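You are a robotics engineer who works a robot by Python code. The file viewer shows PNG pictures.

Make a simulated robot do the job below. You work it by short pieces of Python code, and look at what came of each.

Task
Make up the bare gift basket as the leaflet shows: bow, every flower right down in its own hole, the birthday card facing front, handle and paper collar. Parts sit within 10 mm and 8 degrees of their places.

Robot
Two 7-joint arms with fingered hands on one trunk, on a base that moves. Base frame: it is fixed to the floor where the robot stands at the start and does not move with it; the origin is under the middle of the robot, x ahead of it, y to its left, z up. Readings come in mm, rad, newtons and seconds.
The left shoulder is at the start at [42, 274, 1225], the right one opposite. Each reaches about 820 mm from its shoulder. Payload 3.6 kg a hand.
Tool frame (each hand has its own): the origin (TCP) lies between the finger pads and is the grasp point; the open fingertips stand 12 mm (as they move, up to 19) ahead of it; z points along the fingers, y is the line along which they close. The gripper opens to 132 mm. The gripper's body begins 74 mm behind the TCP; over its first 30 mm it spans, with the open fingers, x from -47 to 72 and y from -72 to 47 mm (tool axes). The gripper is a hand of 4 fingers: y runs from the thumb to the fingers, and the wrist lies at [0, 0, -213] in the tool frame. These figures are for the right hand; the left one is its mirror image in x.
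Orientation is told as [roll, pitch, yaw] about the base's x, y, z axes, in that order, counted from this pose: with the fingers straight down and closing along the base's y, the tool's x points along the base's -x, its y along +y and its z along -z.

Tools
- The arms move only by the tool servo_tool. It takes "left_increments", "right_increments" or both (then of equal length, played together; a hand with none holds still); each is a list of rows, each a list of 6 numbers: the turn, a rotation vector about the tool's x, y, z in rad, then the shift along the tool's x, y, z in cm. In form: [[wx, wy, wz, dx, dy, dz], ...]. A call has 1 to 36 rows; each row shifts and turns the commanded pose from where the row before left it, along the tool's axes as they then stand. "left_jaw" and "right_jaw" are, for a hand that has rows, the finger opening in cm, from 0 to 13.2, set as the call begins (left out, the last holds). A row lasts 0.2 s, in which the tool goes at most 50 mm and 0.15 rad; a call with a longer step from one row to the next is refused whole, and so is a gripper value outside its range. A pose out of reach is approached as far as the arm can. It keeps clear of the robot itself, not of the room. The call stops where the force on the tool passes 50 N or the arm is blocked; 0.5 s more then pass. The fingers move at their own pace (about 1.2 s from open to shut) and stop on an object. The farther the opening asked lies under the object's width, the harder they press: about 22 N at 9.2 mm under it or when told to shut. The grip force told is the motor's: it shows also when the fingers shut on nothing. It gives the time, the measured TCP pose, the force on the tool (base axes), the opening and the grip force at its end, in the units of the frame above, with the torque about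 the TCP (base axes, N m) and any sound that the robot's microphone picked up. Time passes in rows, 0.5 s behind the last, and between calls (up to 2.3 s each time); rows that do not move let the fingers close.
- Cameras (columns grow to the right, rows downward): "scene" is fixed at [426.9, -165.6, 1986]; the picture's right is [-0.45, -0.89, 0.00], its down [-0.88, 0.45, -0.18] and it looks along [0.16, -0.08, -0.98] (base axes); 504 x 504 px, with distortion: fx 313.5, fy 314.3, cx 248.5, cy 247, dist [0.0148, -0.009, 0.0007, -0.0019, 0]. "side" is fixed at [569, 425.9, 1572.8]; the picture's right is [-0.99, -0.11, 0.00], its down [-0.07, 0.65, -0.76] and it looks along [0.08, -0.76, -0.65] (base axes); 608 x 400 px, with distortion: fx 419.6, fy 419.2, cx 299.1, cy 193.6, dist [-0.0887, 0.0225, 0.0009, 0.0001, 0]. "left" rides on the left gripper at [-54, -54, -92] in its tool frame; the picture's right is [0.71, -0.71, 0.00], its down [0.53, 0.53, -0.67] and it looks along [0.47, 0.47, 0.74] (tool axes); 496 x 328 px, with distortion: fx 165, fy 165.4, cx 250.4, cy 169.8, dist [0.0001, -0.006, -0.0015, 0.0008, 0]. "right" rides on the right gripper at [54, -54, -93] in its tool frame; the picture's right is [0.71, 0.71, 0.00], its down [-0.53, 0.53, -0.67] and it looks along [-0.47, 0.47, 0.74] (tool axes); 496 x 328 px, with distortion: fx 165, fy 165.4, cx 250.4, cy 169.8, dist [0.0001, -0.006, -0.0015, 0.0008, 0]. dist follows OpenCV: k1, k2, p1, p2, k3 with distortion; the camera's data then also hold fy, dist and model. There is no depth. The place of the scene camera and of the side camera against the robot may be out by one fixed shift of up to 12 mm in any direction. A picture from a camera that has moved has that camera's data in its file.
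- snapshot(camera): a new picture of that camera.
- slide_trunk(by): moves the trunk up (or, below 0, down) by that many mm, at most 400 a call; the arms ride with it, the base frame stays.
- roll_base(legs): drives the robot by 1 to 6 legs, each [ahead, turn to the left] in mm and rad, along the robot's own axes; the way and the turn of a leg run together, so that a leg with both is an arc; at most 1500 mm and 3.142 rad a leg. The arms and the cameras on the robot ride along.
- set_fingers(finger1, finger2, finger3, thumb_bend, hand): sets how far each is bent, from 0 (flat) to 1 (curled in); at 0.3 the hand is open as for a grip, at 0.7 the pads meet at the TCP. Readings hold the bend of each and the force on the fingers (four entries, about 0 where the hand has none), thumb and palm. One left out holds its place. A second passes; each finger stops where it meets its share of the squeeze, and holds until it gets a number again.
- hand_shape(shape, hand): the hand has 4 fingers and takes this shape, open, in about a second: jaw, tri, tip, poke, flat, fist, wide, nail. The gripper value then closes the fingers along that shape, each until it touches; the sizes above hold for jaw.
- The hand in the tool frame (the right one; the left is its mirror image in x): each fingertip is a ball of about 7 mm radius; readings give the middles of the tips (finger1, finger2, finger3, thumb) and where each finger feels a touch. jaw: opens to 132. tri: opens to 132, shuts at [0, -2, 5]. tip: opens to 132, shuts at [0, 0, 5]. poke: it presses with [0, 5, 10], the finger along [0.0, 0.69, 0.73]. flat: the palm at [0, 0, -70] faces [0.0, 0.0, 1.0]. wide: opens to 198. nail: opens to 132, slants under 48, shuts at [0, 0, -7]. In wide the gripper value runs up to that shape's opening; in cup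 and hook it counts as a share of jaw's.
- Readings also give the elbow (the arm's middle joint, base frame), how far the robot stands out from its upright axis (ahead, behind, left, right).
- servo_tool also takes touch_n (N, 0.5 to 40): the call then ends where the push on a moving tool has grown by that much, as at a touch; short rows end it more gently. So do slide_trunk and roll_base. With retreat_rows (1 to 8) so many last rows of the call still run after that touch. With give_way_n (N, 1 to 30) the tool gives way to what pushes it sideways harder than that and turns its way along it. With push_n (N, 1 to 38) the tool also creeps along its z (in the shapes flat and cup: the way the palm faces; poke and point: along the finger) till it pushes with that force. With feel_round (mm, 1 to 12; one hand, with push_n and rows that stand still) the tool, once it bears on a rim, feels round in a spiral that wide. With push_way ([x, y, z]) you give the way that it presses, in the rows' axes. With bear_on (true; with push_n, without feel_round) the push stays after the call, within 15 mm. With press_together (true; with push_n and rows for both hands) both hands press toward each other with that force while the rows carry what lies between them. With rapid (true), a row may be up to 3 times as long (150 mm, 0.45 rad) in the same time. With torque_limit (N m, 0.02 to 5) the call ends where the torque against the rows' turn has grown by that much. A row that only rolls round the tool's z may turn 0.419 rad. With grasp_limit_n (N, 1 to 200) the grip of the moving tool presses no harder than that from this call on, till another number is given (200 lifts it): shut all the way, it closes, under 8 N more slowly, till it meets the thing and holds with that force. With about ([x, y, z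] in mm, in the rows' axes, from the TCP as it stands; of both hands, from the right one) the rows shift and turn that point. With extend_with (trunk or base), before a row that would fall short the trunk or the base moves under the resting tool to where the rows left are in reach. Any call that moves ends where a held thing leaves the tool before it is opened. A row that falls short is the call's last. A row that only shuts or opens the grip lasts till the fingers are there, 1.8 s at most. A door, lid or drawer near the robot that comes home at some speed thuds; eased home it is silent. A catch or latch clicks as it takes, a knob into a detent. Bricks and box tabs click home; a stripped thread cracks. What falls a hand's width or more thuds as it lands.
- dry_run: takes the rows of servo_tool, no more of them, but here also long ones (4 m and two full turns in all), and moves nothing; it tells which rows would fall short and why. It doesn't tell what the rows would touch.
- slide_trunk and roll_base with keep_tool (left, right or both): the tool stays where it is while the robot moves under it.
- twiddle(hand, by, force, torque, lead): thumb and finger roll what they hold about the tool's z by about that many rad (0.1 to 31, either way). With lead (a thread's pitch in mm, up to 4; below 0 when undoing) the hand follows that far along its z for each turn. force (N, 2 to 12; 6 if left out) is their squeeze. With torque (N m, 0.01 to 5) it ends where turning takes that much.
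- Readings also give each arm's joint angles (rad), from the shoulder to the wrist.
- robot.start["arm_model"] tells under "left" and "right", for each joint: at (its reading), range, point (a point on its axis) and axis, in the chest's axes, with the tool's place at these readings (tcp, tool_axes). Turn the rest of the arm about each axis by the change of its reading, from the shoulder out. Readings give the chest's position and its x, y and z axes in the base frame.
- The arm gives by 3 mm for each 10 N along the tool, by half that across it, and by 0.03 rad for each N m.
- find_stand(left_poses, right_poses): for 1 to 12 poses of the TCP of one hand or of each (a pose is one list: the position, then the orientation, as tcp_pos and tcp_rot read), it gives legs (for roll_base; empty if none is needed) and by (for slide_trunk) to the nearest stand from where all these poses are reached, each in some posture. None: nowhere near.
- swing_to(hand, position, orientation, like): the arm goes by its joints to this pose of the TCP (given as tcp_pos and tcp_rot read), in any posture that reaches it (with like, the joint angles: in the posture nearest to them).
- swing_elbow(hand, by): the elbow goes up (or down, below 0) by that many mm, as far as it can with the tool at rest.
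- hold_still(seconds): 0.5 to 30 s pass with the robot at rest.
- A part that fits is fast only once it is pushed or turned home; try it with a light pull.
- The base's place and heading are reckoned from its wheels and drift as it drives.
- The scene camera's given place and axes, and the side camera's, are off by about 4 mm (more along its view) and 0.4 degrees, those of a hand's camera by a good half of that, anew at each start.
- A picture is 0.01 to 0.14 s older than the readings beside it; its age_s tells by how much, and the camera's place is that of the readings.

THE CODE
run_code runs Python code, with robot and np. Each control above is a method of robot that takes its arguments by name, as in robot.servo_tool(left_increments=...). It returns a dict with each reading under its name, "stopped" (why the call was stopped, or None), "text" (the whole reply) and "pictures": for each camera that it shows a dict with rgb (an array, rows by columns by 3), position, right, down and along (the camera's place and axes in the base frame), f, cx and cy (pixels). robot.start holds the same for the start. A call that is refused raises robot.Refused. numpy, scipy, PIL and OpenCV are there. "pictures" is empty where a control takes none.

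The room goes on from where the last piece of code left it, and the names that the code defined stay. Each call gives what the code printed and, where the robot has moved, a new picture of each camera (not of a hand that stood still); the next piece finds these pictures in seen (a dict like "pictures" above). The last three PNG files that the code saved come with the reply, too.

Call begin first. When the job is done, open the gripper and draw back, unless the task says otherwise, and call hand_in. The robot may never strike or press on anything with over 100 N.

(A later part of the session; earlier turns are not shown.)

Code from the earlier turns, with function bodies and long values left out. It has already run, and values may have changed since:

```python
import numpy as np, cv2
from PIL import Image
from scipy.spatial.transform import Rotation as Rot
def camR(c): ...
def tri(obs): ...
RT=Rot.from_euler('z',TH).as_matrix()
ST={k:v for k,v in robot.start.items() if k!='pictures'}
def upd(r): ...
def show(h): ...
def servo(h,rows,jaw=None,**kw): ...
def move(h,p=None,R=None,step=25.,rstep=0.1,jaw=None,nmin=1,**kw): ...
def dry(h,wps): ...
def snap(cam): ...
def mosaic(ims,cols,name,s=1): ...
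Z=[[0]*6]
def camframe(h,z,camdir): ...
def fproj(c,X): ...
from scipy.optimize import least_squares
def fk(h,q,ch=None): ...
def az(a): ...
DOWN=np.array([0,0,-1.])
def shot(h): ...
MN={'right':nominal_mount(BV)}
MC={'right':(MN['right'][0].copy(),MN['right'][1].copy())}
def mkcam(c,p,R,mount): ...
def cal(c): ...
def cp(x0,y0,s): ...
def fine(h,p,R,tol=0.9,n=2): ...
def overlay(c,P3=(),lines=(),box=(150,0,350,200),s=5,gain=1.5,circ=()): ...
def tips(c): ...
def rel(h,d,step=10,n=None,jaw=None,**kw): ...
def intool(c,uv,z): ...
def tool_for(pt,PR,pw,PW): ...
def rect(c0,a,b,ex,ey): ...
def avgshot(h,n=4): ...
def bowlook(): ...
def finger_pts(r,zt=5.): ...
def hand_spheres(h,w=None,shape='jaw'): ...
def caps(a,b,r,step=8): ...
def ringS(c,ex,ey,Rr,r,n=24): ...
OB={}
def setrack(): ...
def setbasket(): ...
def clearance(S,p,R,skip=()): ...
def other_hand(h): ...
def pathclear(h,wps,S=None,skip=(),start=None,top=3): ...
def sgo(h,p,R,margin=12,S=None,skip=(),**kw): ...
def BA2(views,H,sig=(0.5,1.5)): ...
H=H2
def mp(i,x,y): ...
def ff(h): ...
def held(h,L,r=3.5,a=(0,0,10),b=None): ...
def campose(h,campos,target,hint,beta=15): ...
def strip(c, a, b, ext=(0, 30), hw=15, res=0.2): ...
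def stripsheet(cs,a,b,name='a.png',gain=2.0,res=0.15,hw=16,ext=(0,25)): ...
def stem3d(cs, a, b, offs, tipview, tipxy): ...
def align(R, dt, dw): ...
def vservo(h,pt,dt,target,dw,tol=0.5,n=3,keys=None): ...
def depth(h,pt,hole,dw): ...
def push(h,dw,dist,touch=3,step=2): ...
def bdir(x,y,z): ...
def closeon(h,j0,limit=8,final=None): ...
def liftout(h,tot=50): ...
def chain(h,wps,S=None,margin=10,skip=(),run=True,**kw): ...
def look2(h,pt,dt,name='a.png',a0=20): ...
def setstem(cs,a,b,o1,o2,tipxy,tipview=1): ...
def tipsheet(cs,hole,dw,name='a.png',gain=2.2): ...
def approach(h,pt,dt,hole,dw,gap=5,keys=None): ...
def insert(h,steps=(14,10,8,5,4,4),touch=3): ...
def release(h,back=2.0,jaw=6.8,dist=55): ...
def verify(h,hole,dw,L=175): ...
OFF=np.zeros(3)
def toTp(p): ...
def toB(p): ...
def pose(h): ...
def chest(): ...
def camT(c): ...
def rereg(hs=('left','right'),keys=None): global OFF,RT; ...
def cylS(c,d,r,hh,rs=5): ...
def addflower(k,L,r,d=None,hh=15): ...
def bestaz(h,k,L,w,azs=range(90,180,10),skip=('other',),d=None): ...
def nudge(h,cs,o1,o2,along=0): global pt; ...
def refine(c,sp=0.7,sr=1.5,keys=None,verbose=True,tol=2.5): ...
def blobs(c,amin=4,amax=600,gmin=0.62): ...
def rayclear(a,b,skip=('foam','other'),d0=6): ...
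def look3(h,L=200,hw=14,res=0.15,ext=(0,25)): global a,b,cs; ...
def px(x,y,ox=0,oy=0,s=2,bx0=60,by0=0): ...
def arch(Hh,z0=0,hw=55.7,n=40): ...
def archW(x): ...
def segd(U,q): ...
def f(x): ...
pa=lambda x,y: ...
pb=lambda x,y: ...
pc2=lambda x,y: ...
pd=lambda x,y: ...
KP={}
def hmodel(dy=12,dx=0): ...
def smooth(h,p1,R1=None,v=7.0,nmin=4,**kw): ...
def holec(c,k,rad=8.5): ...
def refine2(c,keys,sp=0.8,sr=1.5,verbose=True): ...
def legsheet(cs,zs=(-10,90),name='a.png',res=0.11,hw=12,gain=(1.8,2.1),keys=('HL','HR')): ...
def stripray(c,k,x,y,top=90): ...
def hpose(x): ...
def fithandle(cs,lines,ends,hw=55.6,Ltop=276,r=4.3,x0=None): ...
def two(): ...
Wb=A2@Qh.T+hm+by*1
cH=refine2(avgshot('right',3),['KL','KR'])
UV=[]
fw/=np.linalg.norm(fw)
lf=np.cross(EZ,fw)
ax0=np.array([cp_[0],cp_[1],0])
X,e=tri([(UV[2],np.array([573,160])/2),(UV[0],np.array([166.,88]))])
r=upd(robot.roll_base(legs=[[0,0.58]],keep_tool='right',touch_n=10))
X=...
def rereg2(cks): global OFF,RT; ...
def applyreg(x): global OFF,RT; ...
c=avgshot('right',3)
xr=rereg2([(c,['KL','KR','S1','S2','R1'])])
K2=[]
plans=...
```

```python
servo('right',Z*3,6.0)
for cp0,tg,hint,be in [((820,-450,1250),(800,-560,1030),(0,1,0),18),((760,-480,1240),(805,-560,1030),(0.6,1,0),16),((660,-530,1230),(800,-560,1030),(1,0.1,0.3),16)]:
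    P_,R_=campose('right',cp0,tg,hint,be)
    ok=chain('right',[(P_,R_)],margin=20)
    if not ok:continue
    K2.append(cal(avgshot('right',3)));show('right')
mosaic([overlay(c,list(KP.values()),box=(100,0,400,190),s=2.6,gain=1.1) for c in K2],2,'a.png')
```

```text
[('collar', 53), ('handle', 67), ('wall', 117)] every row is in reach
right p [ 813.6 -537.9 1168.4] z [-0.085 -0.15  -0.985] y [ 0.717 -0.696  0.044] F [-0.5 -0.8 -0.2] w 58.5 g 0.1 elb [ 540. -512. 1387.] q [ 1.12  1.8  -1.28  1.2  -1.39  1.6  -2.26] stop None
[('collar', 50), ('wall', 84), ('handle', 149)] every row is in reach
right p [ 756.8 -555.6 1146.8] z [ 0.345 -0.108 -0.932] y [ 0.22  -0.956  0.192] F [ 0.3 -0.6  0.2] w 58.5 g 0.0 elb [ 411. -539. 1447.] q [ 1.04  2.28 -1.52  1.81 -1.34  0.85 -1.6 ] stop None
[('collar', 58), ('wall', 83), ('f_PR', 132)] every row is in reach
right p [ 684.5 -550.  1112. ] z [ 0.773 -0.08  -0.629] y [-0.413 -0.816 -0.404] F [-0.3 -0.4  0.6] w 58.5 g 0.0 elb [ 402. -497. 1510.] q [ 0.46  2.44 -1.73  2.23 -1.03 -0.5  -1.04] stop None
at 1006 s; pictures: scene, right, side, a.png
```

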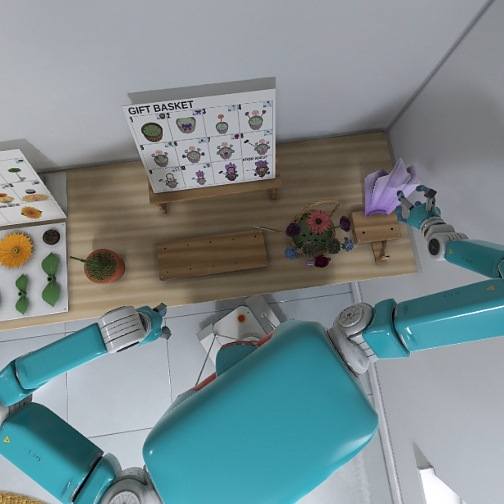

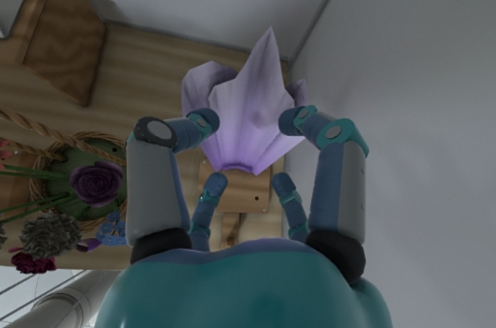

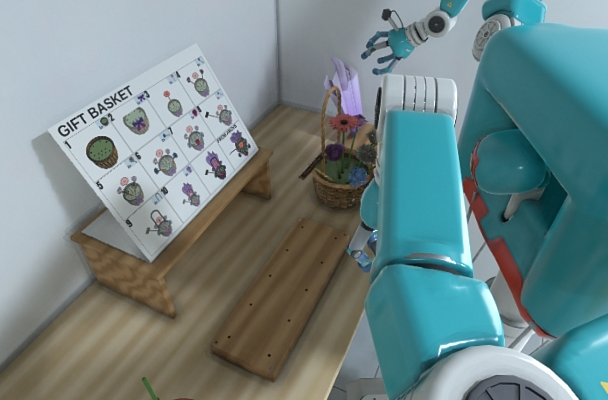

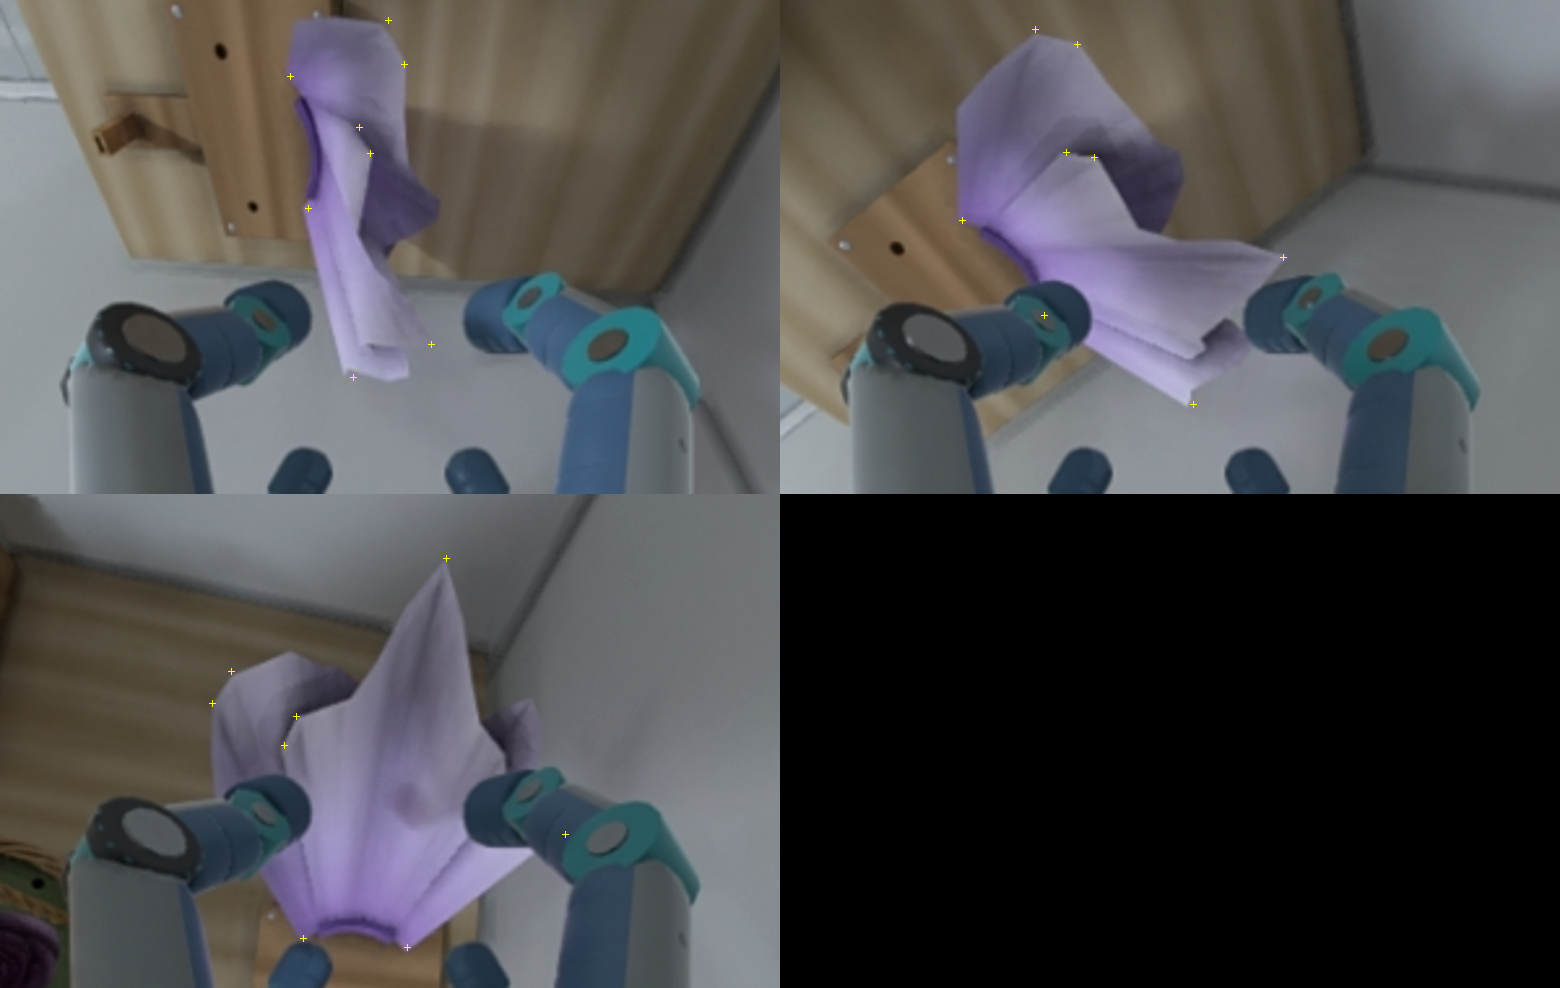

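```python
q0=lambda x,y:px(x,y,0,0,2.6,100);q1=lambda x,y:px(x,y,780,0,2.6,100);q2=lambda x,y:px(x,y,0,494,2.6,100)
KQ={}
for k,obs in dict(tip=[(K2[0],q0(429,345)),(K2[1],q1(1281,258)),(K2[2],q2(445,563))],
  lsh=[(K2[1],q1(1236,241)),(K2[2],q2(411,600))],
  lval=[(K2[0],q0(360,232)),(K2[1],q1(1137,228)),(K2[2],q2(352,698))],
  rval=[(K2[0],q0(368,344)),(K2[1],q1(1200,340)),(K2[2],q2(480,723))],
  m2=[(K2[0],q0(371,157)),(K2[1],q1(1094,158)),(K2[2],q2(299,717))],
  bpk=[(K2[0],q0(438,200)),(K2[1],q1(1177,151)),(K2[2],q2(291,652))],
  rpk=[(K2[1],q1(1230,320)),(K2[2],q2(531,699))],
  bl=[(K2[1],q1(958,220)),(K2[2],q2(306,941))],
  barL=[(K2[0],q0(298,100)),(K2[1],q1(984,232)),(K2[2],q2(320,930))],
  barR=[(K2[0],q0(312,196)),(K2[2],q2(397,937))]).items():
    X,e=tri(obs);KQ[k]=X;print(k,X.round(1),e.round(1))
n_=np.cross(KQ['lval']-KQ['tip'],KQ['rval']-KQ['tip']);n_/=np.linalg.norm(n_);print(n_)
mosaic([overlay(K2[0],list(KQ.values()),box=(200,50,290,150),s=8,gain=1.4),overlay(K2[1],list(KQ.values()),box=(200,50,310,150),s=7,gain=1.3)],2,'a.png')
```

```text
tip [ 825.4 -568.  1094.5] [0.6 0.4 0.4]
lsh [ 816.3 -556.8 1083.9] [0.6 0.6]
lval [ 790.6 -538.1 1056.6] [0.5 0.4 0.3]
rval [ 790.6 -599.6 1055.5] [1.6 1.6 1.2]
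m2 [ 793.5 -514.4 1033.6] [0.6 0.9 0.3]
bpk [ 819.5 -519.9 1051.8] [ 6.7  6.3 11.8]
rpk [ 812.9 -620.7 1042.8] [9.2 9.2]
bl [ 710.  -521.4  843.3] [1.8 1.8]
barL [ 719.1 -533.9  858.8] [1.3 1.1 0.5]
barR [ 718.7 -602.4  853.3] [0.9 0.9]
[-0.741 -0.013  0.672]
at 1006 s; pictures: a.png
```

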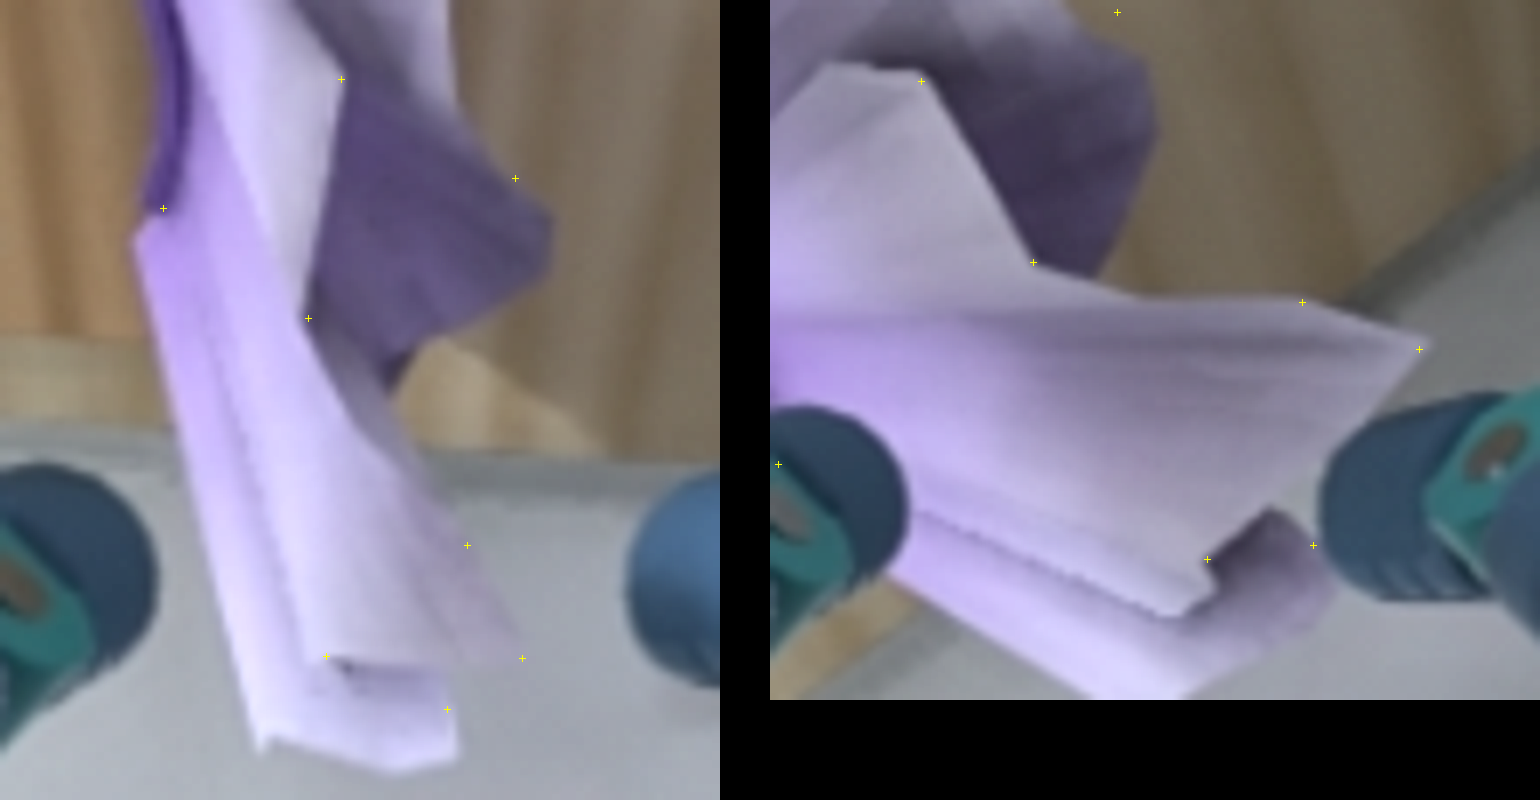

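```python
bsK=np.array([728,-568,850.]);uK=KQ['tip']-bsK;uK/=np.linalg.norm(uK);print(uK)
fK=np.cross(uK,[0,1,0.]);fK/=np.linalg.norm(fK);print('front',fK)
edges=[(KP['bl'],KP['l1']),(KP['bl'],KP['l2']),((KP['bl']+bsK)/2,KP['m1']),((KP['bl']+bsK)/2,KQ['m2']),(bsK,KQ['tip']),(KP['br'],KP['r1']),(KP['br'],np.array([795,-670,1020.])),
 (bsK,KQ['lval']),(bsK,KQ['rval']),(bsK,KQ['lsh']),(bsK,KQ['lsh']*[1,0,1]+[0,-579,0]),(bsK,np.array([793,-622,1034.])),(bsK+[0,15,0],np.array([826,-521,1042.])),(bsK+[0,-15,0],np.array([820,-625,1040.])),(KP['bl'],bsK),(bsK,KP['br'])]
OB['collar']=np.concatenate([caps(a_,b_,4) for a_,b_ in edges])
for c_ in (K2[1],K2[0]):
    ok=chain('right',[(c_['p']+[0,0,10],c_['R'])],margin=15);show('right')
am=robot.start['arm_model']['right'];print([j['range'] for j in am['joints']] if 'joints' in am else am.keys())
def Kgrip(depth,side,camaz,lean=0):
    Q=Rot.from_rotvec(fK*np.radians(side)).as_matrix()
    z=-(Q@uK);assert z[1]<=1e-3 or side<=0,z
    cd=Q@(fK*np.cos(np.radians(camaz))+np.array([0,1.,0])*np.sin(np.radians(camaz)))
    R=camframe('right',z,cd);return KQ['tip']-uK*depth-z*4,R
for side in (0,10,18,26):
  for ca in (0,90,180):
    P_,R_=Kgrip(45,side,ca)
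    t=dry('right',[(P_+uK*60,R_),(P_,R_)])['text'].split('\n')[0];print(side,ca,R_[:,2].round(2),t[:260])
```

```text
[ 0.37  -0.     0.929]
front [-0.929  0.     0.37 ]
[('collar', 68), ('wall', 83), ('f_PR', 140)] every row is in reach
right p [ 758.3 -554.8 1157.2] z [ 0.342 -0.105 -0.934] y [ 0.219 -0.957  0.188] F [ 0.2 -0.  -0.1] w 58.5 g 0.0 elb [ 414. -533. 1456.] q [ 0.94  2.29 -1.43  1.79 -1.27  0.84 -1.64] stop None
[('collar', 65), ('wall', 90), ('handle', 156)] every row is in reach
right p [ 813.9 -538.2 1179.8] z [-0.081 -0.15  -0.985] y [ 0.715 -0.697  0.047] F [ 0.8 -0.7  0.8] w 58.5 g 0.0 elb [ 542. -509. 1389.] q [ 1.04  1.81 -1.15  1.2  -1.42  1.64 -2.26] stop None
dict_keys(['at', 'range', 'point', 'axis', 'slides', 'tcp', 'tool_axes'])
0 0 [-0.37  0.   -0.93] right hand would fall short: row 3, 4, 5, 6, 7, 8 (row 3: joint 7 at its end (1 is at the shoulder); short by 4.0 mm and 0.087 rad; the last pose is in reach with the trunk moved by -50.0 mm; with extend_with the robot looks for a place from which the rows are
0 90 [-0.37  0.   -0.93] right hand would fall short: row 2, 3 (row 2: the arm is stretched; short by 16.0 mm and 0.07 rad; the last pose is in reach with the trunk moved by -50.0 mm; with extend_with the robot looks for a place from which the rows are in reach)
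0 180 [-0.37  0.   -0.93] right hand would fall short: row 6, 7, 8 (row 6: the arm is stretched; short by 5.0 mm and 0.105 rad; the last pose is in reach with the trunk moved by -50.0 mm; with extend_with the robot looks for a place from which the rows are in reach)
10 0 [-0.36 -0.17 -0.91] right hand would fall short: row 3, 4, 5, 6, 7, 8 (row 3: joint 7 at its end (1 is at the shoulder); short by 3.0 mm and 0.07 rad; another posture of the arm reaches the last pose; with extend_with the robot looks for a place from which the rows are in reach)
10 90 [-0.36 -0.17 -0.91] every row is in reach
10 180 [-0.36 -0.17 -0.91] every row is in reach
18 0 [-0.35 -0.31 -0.88] right hand would fall short: row 3, 4, 5, 6, 7, 8 (row 3: joint 7 at its end (1 is at the shoulder); short by 3.0 mm and 0.052 rad; another posture of the arm reaches the last pose; with extend_with the robot looks for a place from which the rows are in reach)
18 90 [-0.35 -0.31 -0.88] every row is in reach
18 180 [-0.35 -0.31 -0.88] every row is in reach
26 0 [-0.33 -0.44 -0.84] right hand would fall short: row 4, 5, 6, 7, 8 (row 4: joint 7 at its end (1 is at the shoulder); short by 13.0 mm and 0.279 rad; another posture of the arm reaches the last pose; with extend_with the robot looks for a place from which the rows are in reach)
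26 90 [-0.33 -0.44 -0.84] every row is in reach
26 180 [-0.33 -0.44 -0.84] every row is in reach
at 1011 s; pictures: scene, right, side
```

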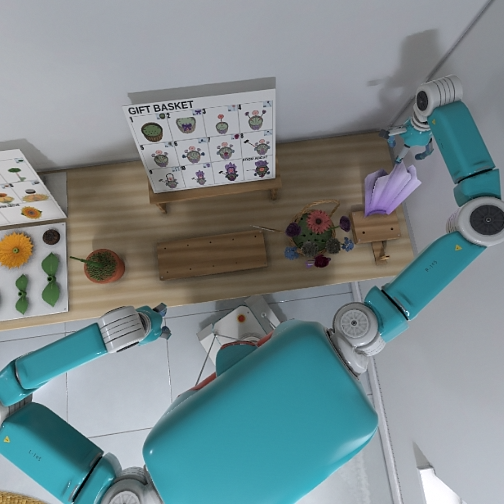

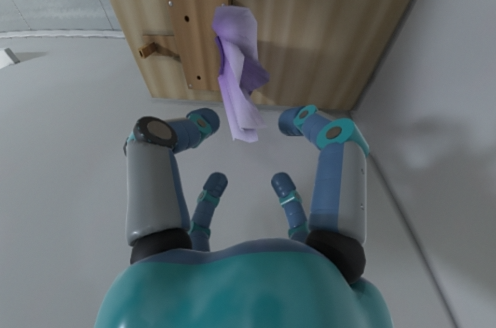

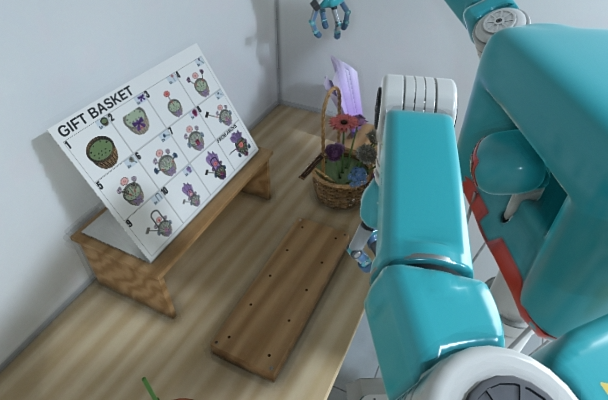

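```python
P0,R0=Kgrip(45,11,0)
wps=[(Kgrip(45,11,ca)[0]+uK*85+[-10,15,0],Kgrip(45,11,ca)[1]) for ca in (150,210,270,320,360)]
print(pathclear('right',wps),dry('right',wps+[(P0,R0),(P0+[0,0,50],R0)])['text'][:300])
for w in (70,85,100):
    cl=clearance(hand_spheres('right',w),P0,R0,skip=('other',));print(w,sorted([(round(v),k) for k,v in cl.items()])[:2])
ok=chain('right',wps,margin=15);show('right')
if ok:
    servo('right',Z*3,8.5)
    r=move('right',P0+uK*55,R0,step=10);show('right')
    c=cal(avgshot('right',2))
    Image.fromarray(overlay(c,list(KQ.values())+[KQ['tip']-uK*45],box=(120,10,380,230),s=4,gain=1.2)).save('a.png')
```

```text
[('collar', 32), ('wall', 61), ('handle', 175)] every row is in reach
right fingertips at the last pose, as now bent (base frame): [[566.0, -816.0, 1118.0], [607.0, -804.0, 1091.0], [633.0, -842.0, 1113.0], [591.0, -855.0, 1141.0]]
70 [(0, 'collar'), (89, 'wall')]
85 [(5, 'collar'), (87, 'wall')]
100 [(10, 'collar'), (85, 'wall')]
[('collar', 32), ('wall', 61), ('handle', 175)] every row is in reach
right p [ 829.7 -554.4 1141.7] z [-0.186 -0.83  -0.526] y [-0.916 -0.047  0.399] F [ 0.3 -0.4 -0.6] w 58.5 g 0.1 elb [ 671. -334. 1271.] q [ 1.18  1.   -1.52  0.2  -2.17  1.96 -1.06] stop None
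right p [ 826.2 -553.4 1140.6] z [-0.205 -0.849 -0.488] y [-0.925  0.004  0.38 ] F [ 0.  -0.1 -0.6] w 84.8 g 0.1 elb [ 672. -339. 1270.] q [ 1.18  1.   -1.57  0.21 -2.13  1.98 -0.99] stop None
at 1020 s; pictures: scene, right, side, a.png
```

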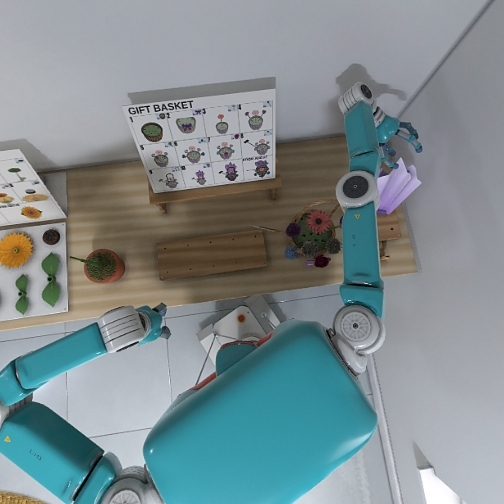

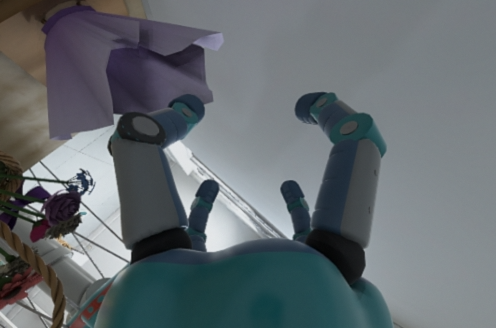

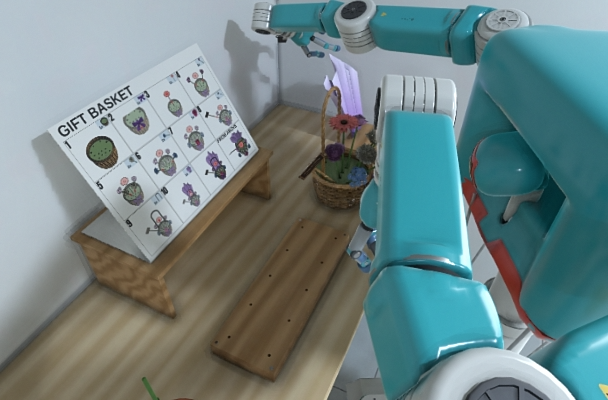

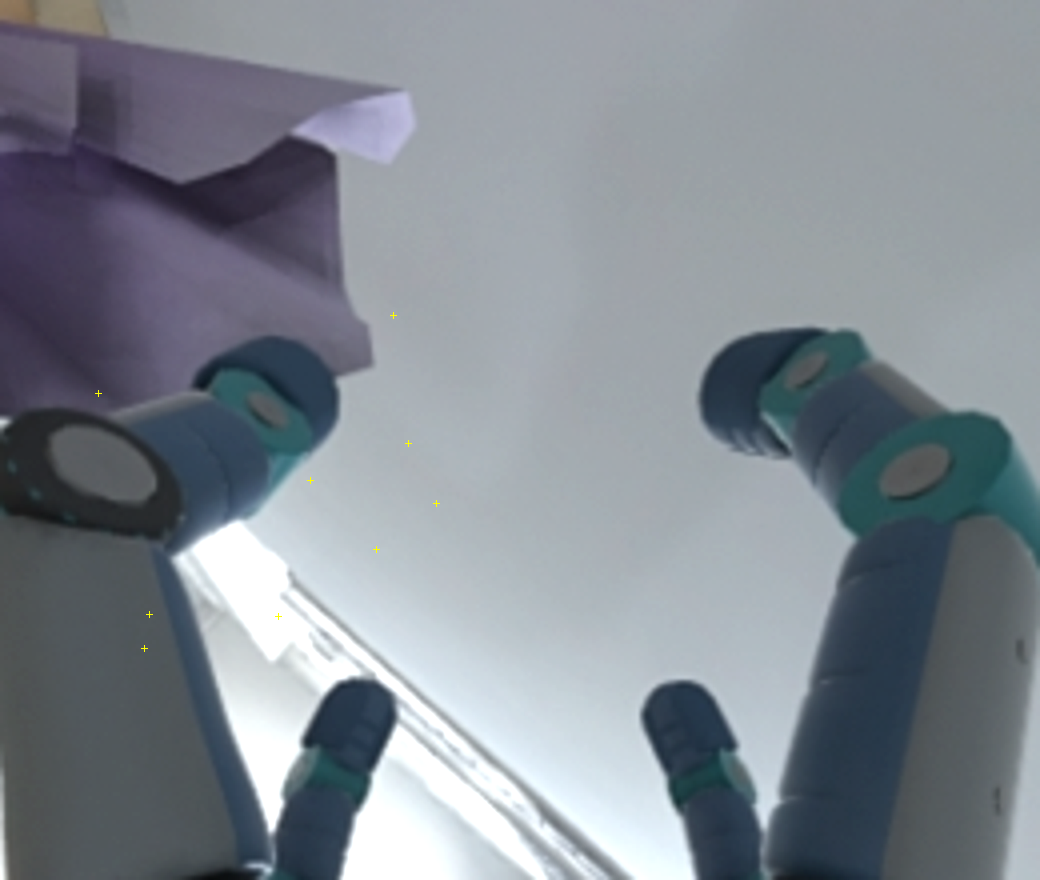

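```python
print(ST['text'][:2500])
c=shot('right');cc=cal(c)
for k in ('position','right','down','along'):print(k,np.round(c[k],3),np.round(cc[k],3))
print(c.get('age_s'))
Image.fromarray(overlay(cc,list(KQ.values())+[H['G']],box=(0,0,496,328),s=2.5,gain=1.3)).save('a.png')
sc=snap('scene');sd=snap('side')
mosaic([np.array(Image.fromarray(sc['rgb']).crop((280,70,450,280)).resize((680,840),Image.BICUBIC)),np.array(Image.fromarray(sd['rgb']).crop((240,0,440,210)).resize((800,840),Image.BICUBIC))],2,'b.png')
```

```text
time_s: 1019.7
left_tcp_pos: [492.6, 49.4, 1168.6]
left_tcp_rot: [0.01, 0.001, 2.087]
left_wrist_force: [0.3, -0.2, 0.6]
left_ft_torque: [-0.03, -0.02, 0.02]
left_width: 40.1
left_grasp_force: 0.2
left_shape: jaw
left_bend: [0.58, 0.58, 0.58, 0.58]
left_finger forces: [0.1, 0.0, 0.1, 0.0, 0.1, 0.1]
left_fingertips: [[-26.0, 0.1, 5.3], [0.1, 26.7, 5.4], [25.9, -0.4, 4.7], [-0.3, -27.0, 5.0]]
left_joint angles: [1.477, 0.764, -1.042, 2.199, 1.744, -1.71, -0.993]
left_elbow: [484.3, 339.8, 1337.4]
right_tcp_pos: [602.5, -792.6, 1140.6]
right_tcp_rot: [1.149, 0.148, 2.046]
right_wrist_force: [0.0, -0.1, -0.6]
right_ft_torque: [0.0, 0.02, 0.0]
right_width: 84.8
right_grasp_force: 0.1
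right_shape: jaw
right_bend: [0.44, 0.44, 0.45, 0.45]
right_finger forces: [0.0, 0.1, 0.0, 0.0, 0.0, 0.1]
right_fingertips: [[48.5, 0.6, 5.2], [-0.2, 48.7, 4.6], [-47.8, 0.2, 5.5], [0.4, -49.1, 6.1]]
right_joint angles: [1.183, 1.005, -1.573, 0.211, -2.128, 1.976, -0.993]
right_elbow: [525.6, -538.6, 1270.4]
right hand out of reach, approached as far as the arm can: row 2 (row 2: joint 6 at its end (1 is at the shoulder); short by 1.0 mm and 0.087 rad)
right joints allow a turn about the tool's z of: [4.014, -1.92]
trunk travel left (down, up): [-572.0, 104.0]
robot x, y, heading: [200.3, -90.5, 0.111]
stands out: [555.0, 260.0, 456.0, 801.0]
chest position: [199.3, -91.3, 1296.0]
chest axes: [[0.9937, 0.1123, -0.0036], [-0.1123, 0.9937, -0.0001], [0.0035, 0.0005, 1.0]]
position [ 938.879 -514.197 1140.1  ] [ 936.2   -511.137 1159.154]
right [ 0.238 -0.629  0.74 ] [-0.082 -0.502  0.861]
down [-0.182  0.72   0.67 ] [-0.409  0.805  0.43 ]
along [-0.954 -0.294  0.056] [-0.909 -0.317 -0.271]
0.092
at 1020 s; pictures: a.png, b.png
```

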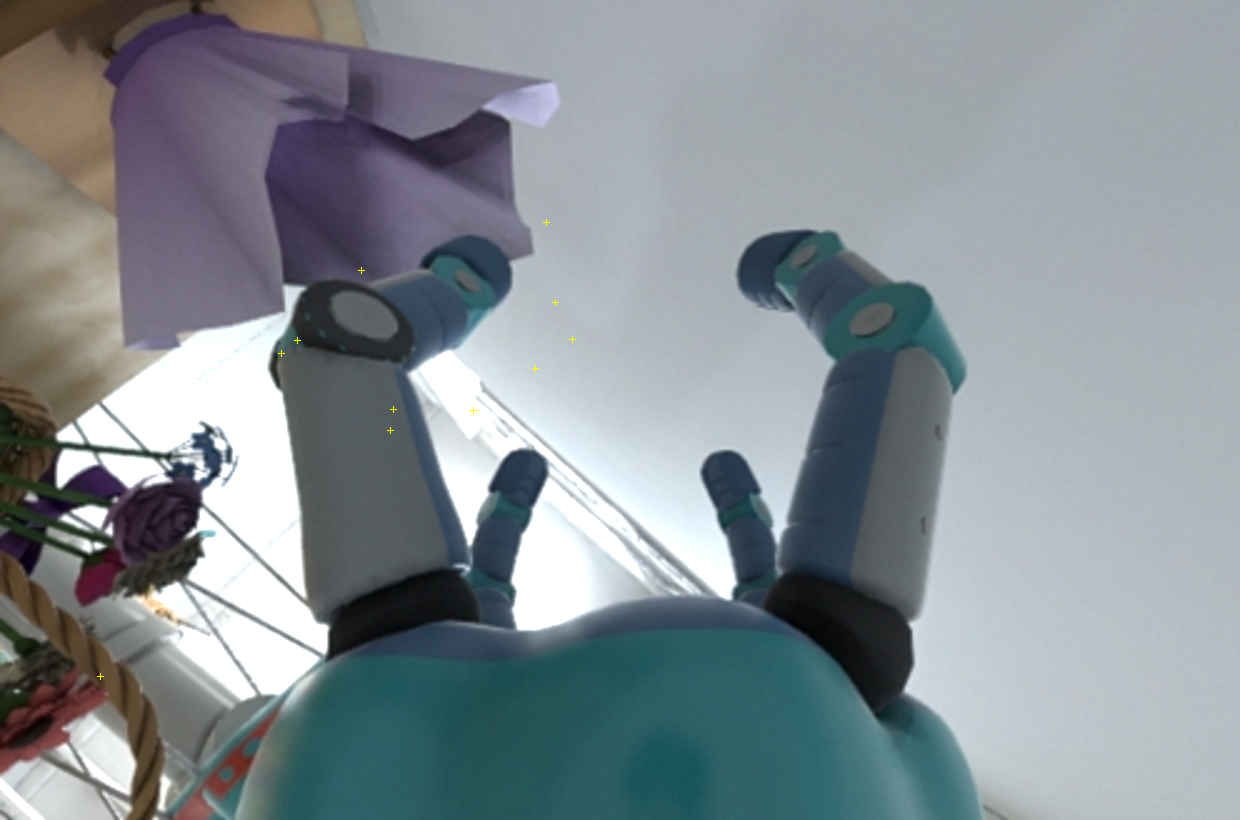

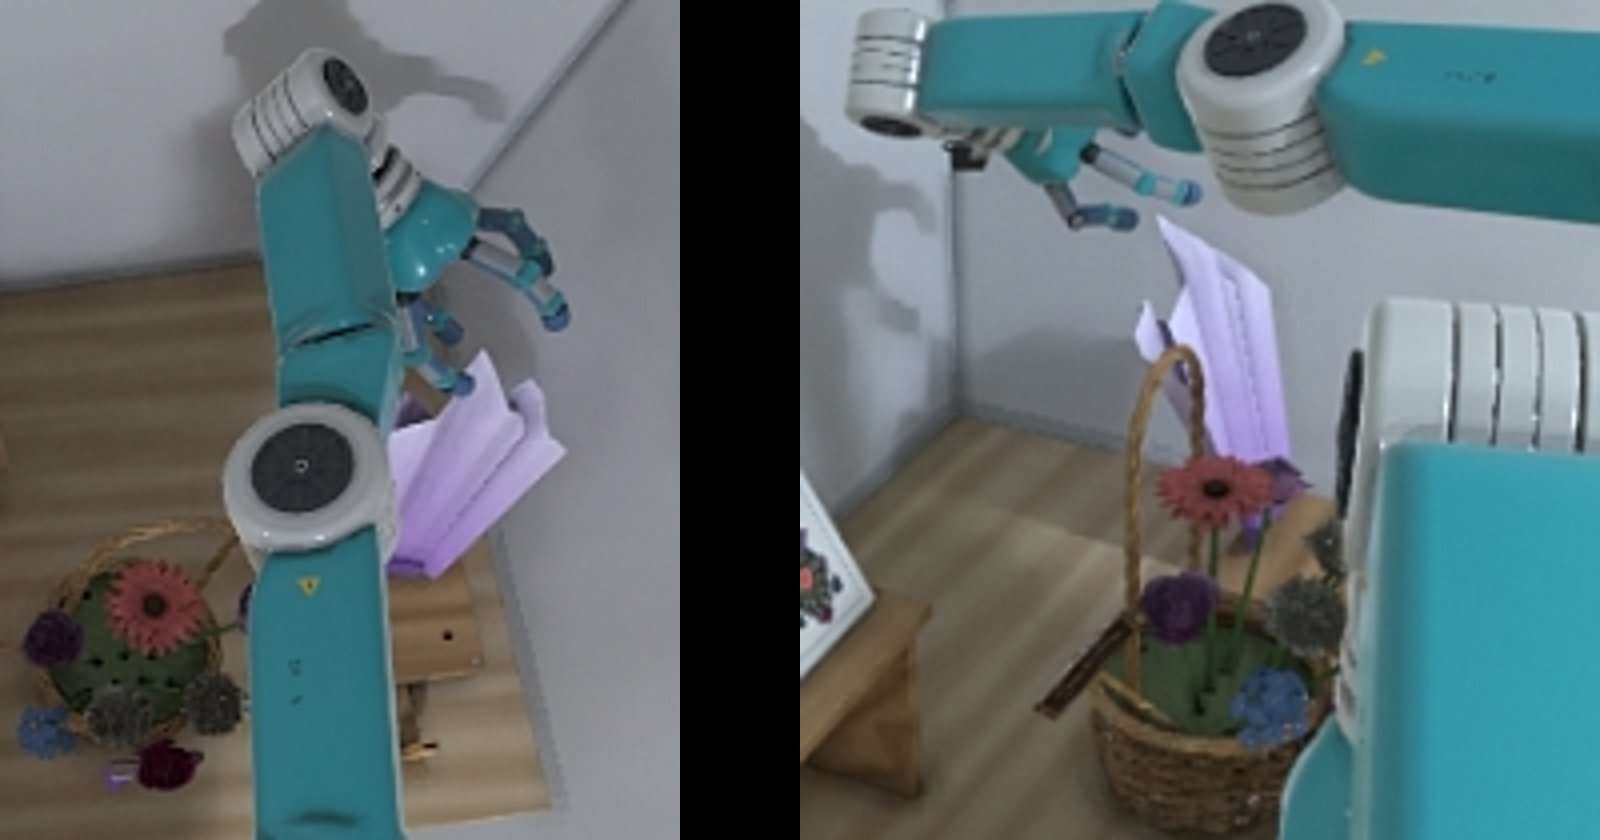

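```python
print('R0 global',R0.round(3))
p_,R_,J=fk('right',ST['right_joint angles']);print('fk',p_.round(1));print(R_.round(3))
print('reading');print(pose('right')[1].round(3))
print('from camera');print((camR(c).T@MN['right'][1]).round(3))
```

```text
R0 global [[-0.707  0.607 -0.363]
 [ 0.694  0.694 -0.191]
 [ 0.136 -0.387 -0.912]]
fk [ 824.5 -554.3 1143.4]
[[ 0.714 -0.38  -0.588]
 [-0.685 -0.204 -0.7  ]
 [ 0.146  0.902 -0.406]]
reading
[[ 0.32  -0.925 -0.205]
 [-0.529  0.004 -0.849]
 [ 0.786  0.38  -0.488]]
from camera
[[ 0.715 -0.379 -0.588]
 [-0.684 -0.205 -0.7  ]
 [ 0.145  0.902 -0.406]]
at 1020 s; pictures: none, as the robot has not moved
```

```python
RK0=R0.copy();PK0=P0.copy()
R0=np.diag([-1.,1,-1])
def rpy2R(r): return Rot.from_euler('xyz',r).as_matrix()@np.diag([-1.,1,-1])
print(pose('right')[1].round(3))
c=avgshot('right',3);cc=cal(c);KBK=cc
print(sorted([(round(v),k) for k,v in clearance(hand_spheres('right'),*pose('right'),skip=('other',)).items()])[:3])
Image.fromarray(overlay(cc,[KQ[k] for k in ('tip','lsh','lval','rval','m2')]+[KP[k] for k in ('l1','l2','r1')],lines=[Wb],box=(0,0,280,328),s=3.5,gain=1.4)).save('a.png')
```

```text
[[ 0.714 -0.381 -0.588]
 [-0.685 -0.202 -0.7  ]
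 [ 0.147  0.902 -0.405]]
[(15, 'collar'), (102, 'wall'), (145, 'leaf')]
at 1020 s; pictures: a.png
```

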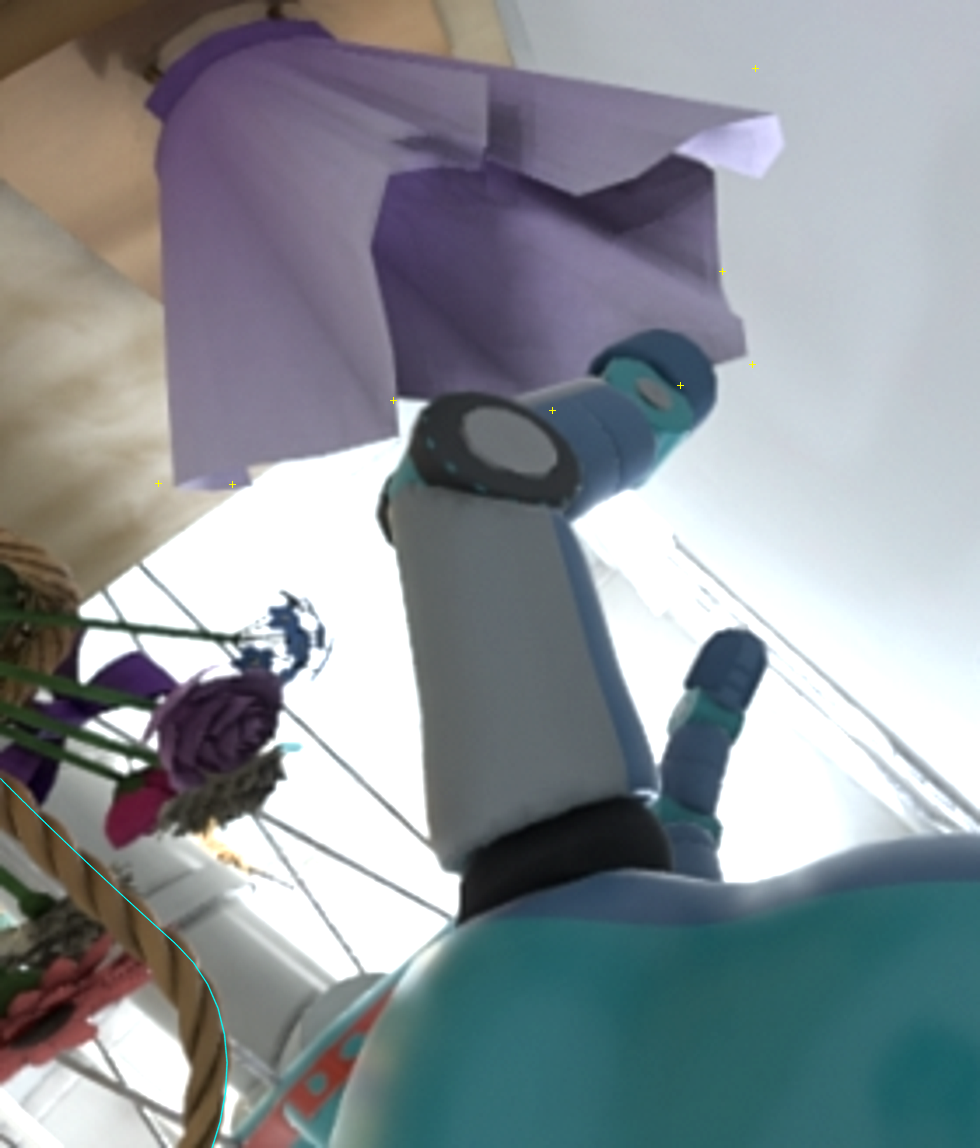

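```python
p,R=pose('right')
Rup=camframe('right',[-0.15,-0.3,-1],az(-20))
wps=[(p+[-8,0,35],R),(np.array([790,-520,1190.]),Rup)]
ok=chain('right',wps,margin=10,step=12,rstep=0.06);show('right')
if ok:
    r=move('right',*wps[-1],step=12,rstep=0.06);show('right')
    c=cal(avgshot('right',2))
    Image.fromarray(overlay(c,list(KQ.values()),box=(100,0,400,200),s=4,gain=1.2)).save('a.png')
```

```text
[('collar', 16), ('wall', 102), ('handle', 146)] every row is in reach
right p [ 789.7 -521.1 1188.4] z [-0.141 -0.285 -0.948] y [-0.891 -0.381  0.247] F [-0.1  0.1  0.3] w 84.8 g 0.0 elb [ 535. -510. 1405.] q [ 1.6   1.84 -1.73  1.39 -1.49  1.71 -0.18] stop None
right p [ 790.5 -519.3 1190.4] z [-0.141 -0.285 -0.948] y [-0.891 -0.381  0.247] F [ 0.3 -0.2  0.8] w 84.8 g 0.0 elb [ 533. -505. 1406.] q [ 1.61  1.84 -1.73  1.39 -1.49  1.71 -0.18] stop None
at 1025 s; pictures: scene, right, side, a.png
```

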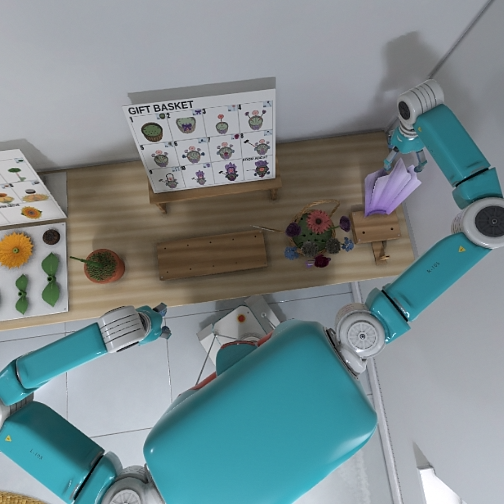

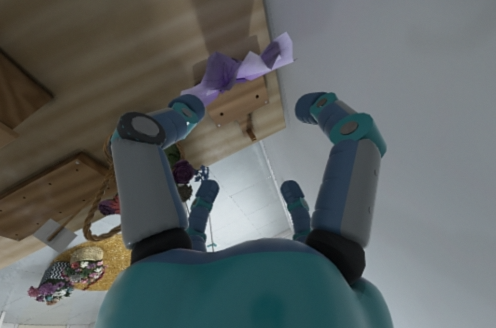

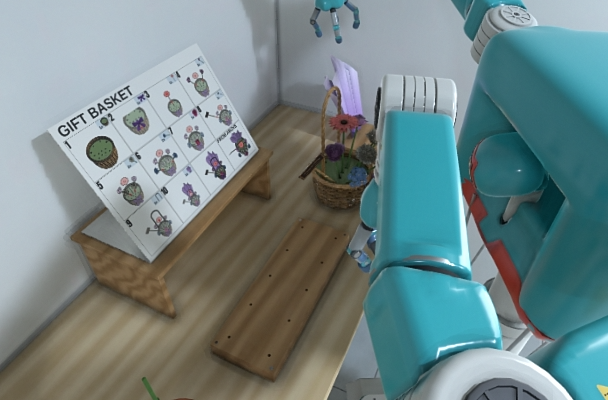

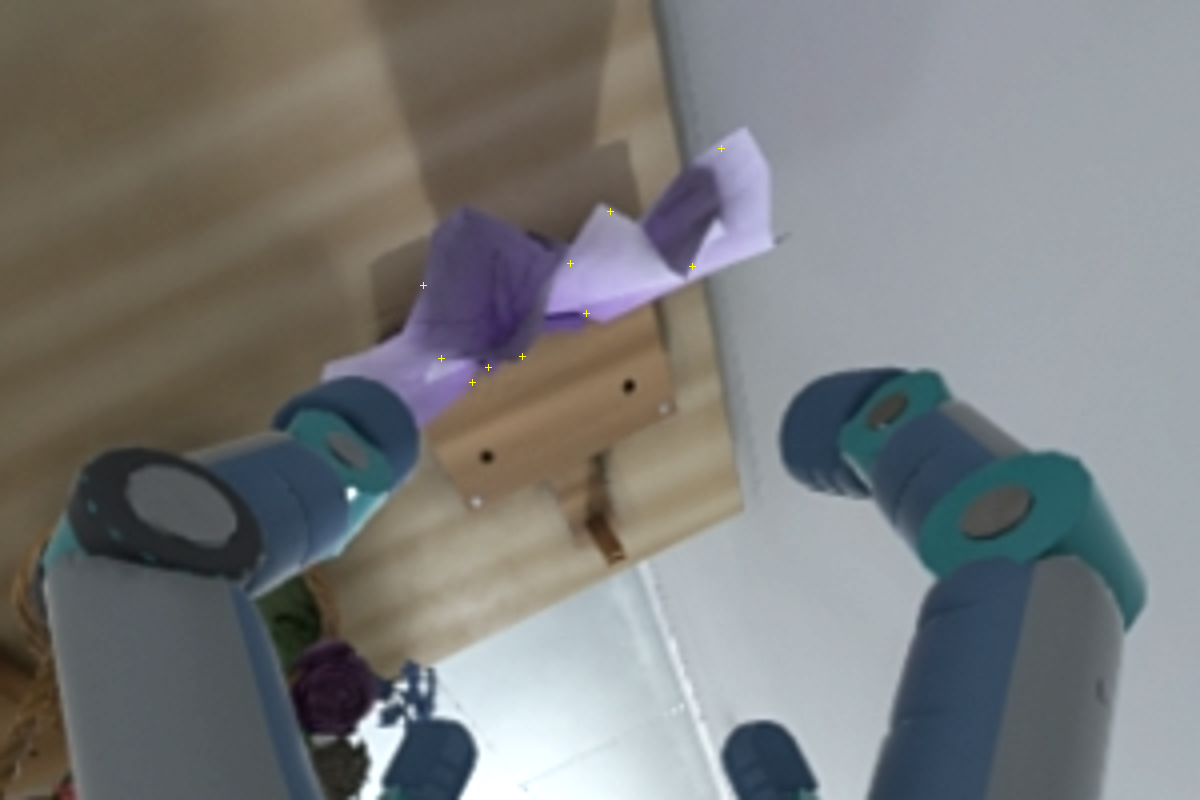

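```python
KTOP=c
def chain2(h,wps,S=None,margin=10,tol=(4,2.5),**kw):
    cl=pathclear(h,wps,S);t=dry(h,wps)['text'].split('\n')[0];print(cl,t[:250])
    if cl[0][1]<margin or not t.startswith('every'): return False
    for p,R in wps:
        r=move(h,p,R,**{'step':18,'rstep':0.09,**kw});p1,R1=pose(h)
        e=np.linalg.norm(p1-p);ea=np.degrees(np.linalg.norm(Rot.from_matrix(R1.T@R).as_rotvec()))
        if r['stopped'] or e>tol[0] or ea>tol[1]: print('OFF',e,ea);return False
    return True
wps=[(Kgrip(45,11,ca)[0]+uK*95+[-25,20,0],Kgrip(45,11,ca)[1]) for ca in (220,270,320,360)]
PK0,RK0=Kgrip(45,11,0)
print(dry('right',wps+[(PK0+uK*58,RK0),(PK0,RK0),(PK0+[0,0,50],RK0)])['text'][:300])
ok=chain2('right',wps+[(PK0+uK*62,RK0)],margin=12);show('right')
if ok:
    c=cal(avgshot('right',2))
    Image.fromarray(overlay(c,list(KQ.values())+[KQ['tip']-uK*45],box=(120,10,380,230),s=4,gain=1.2)).save('a.png')
```

```text
every row is in reach
right fingertips at the last pose, as now bent (base frame): [[559.0, -758.0, 1108.0], [620.0, -779.0, 1082.0], [601.0, -844.0, 1094.0], [541.0, -824.0, 1120.0]]
[('collar', 32), ('wall', 72), ('handle', 147)] every row is in reach
right p [ 833.7 -566.8 1115.1] z [-0.365 -0.192 -0.911] y [ 0.607  0.693 -0.389] F [ 0.5 -0.  -0.7] w 84.8 g 0.0 elb [ 651. -401. 1313.] q [ 1.26  1.26 -1.89  0.22 -1.16  1.77  1.92] stop None
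at 1035 s; pictures: scene, right, side, a.png
```

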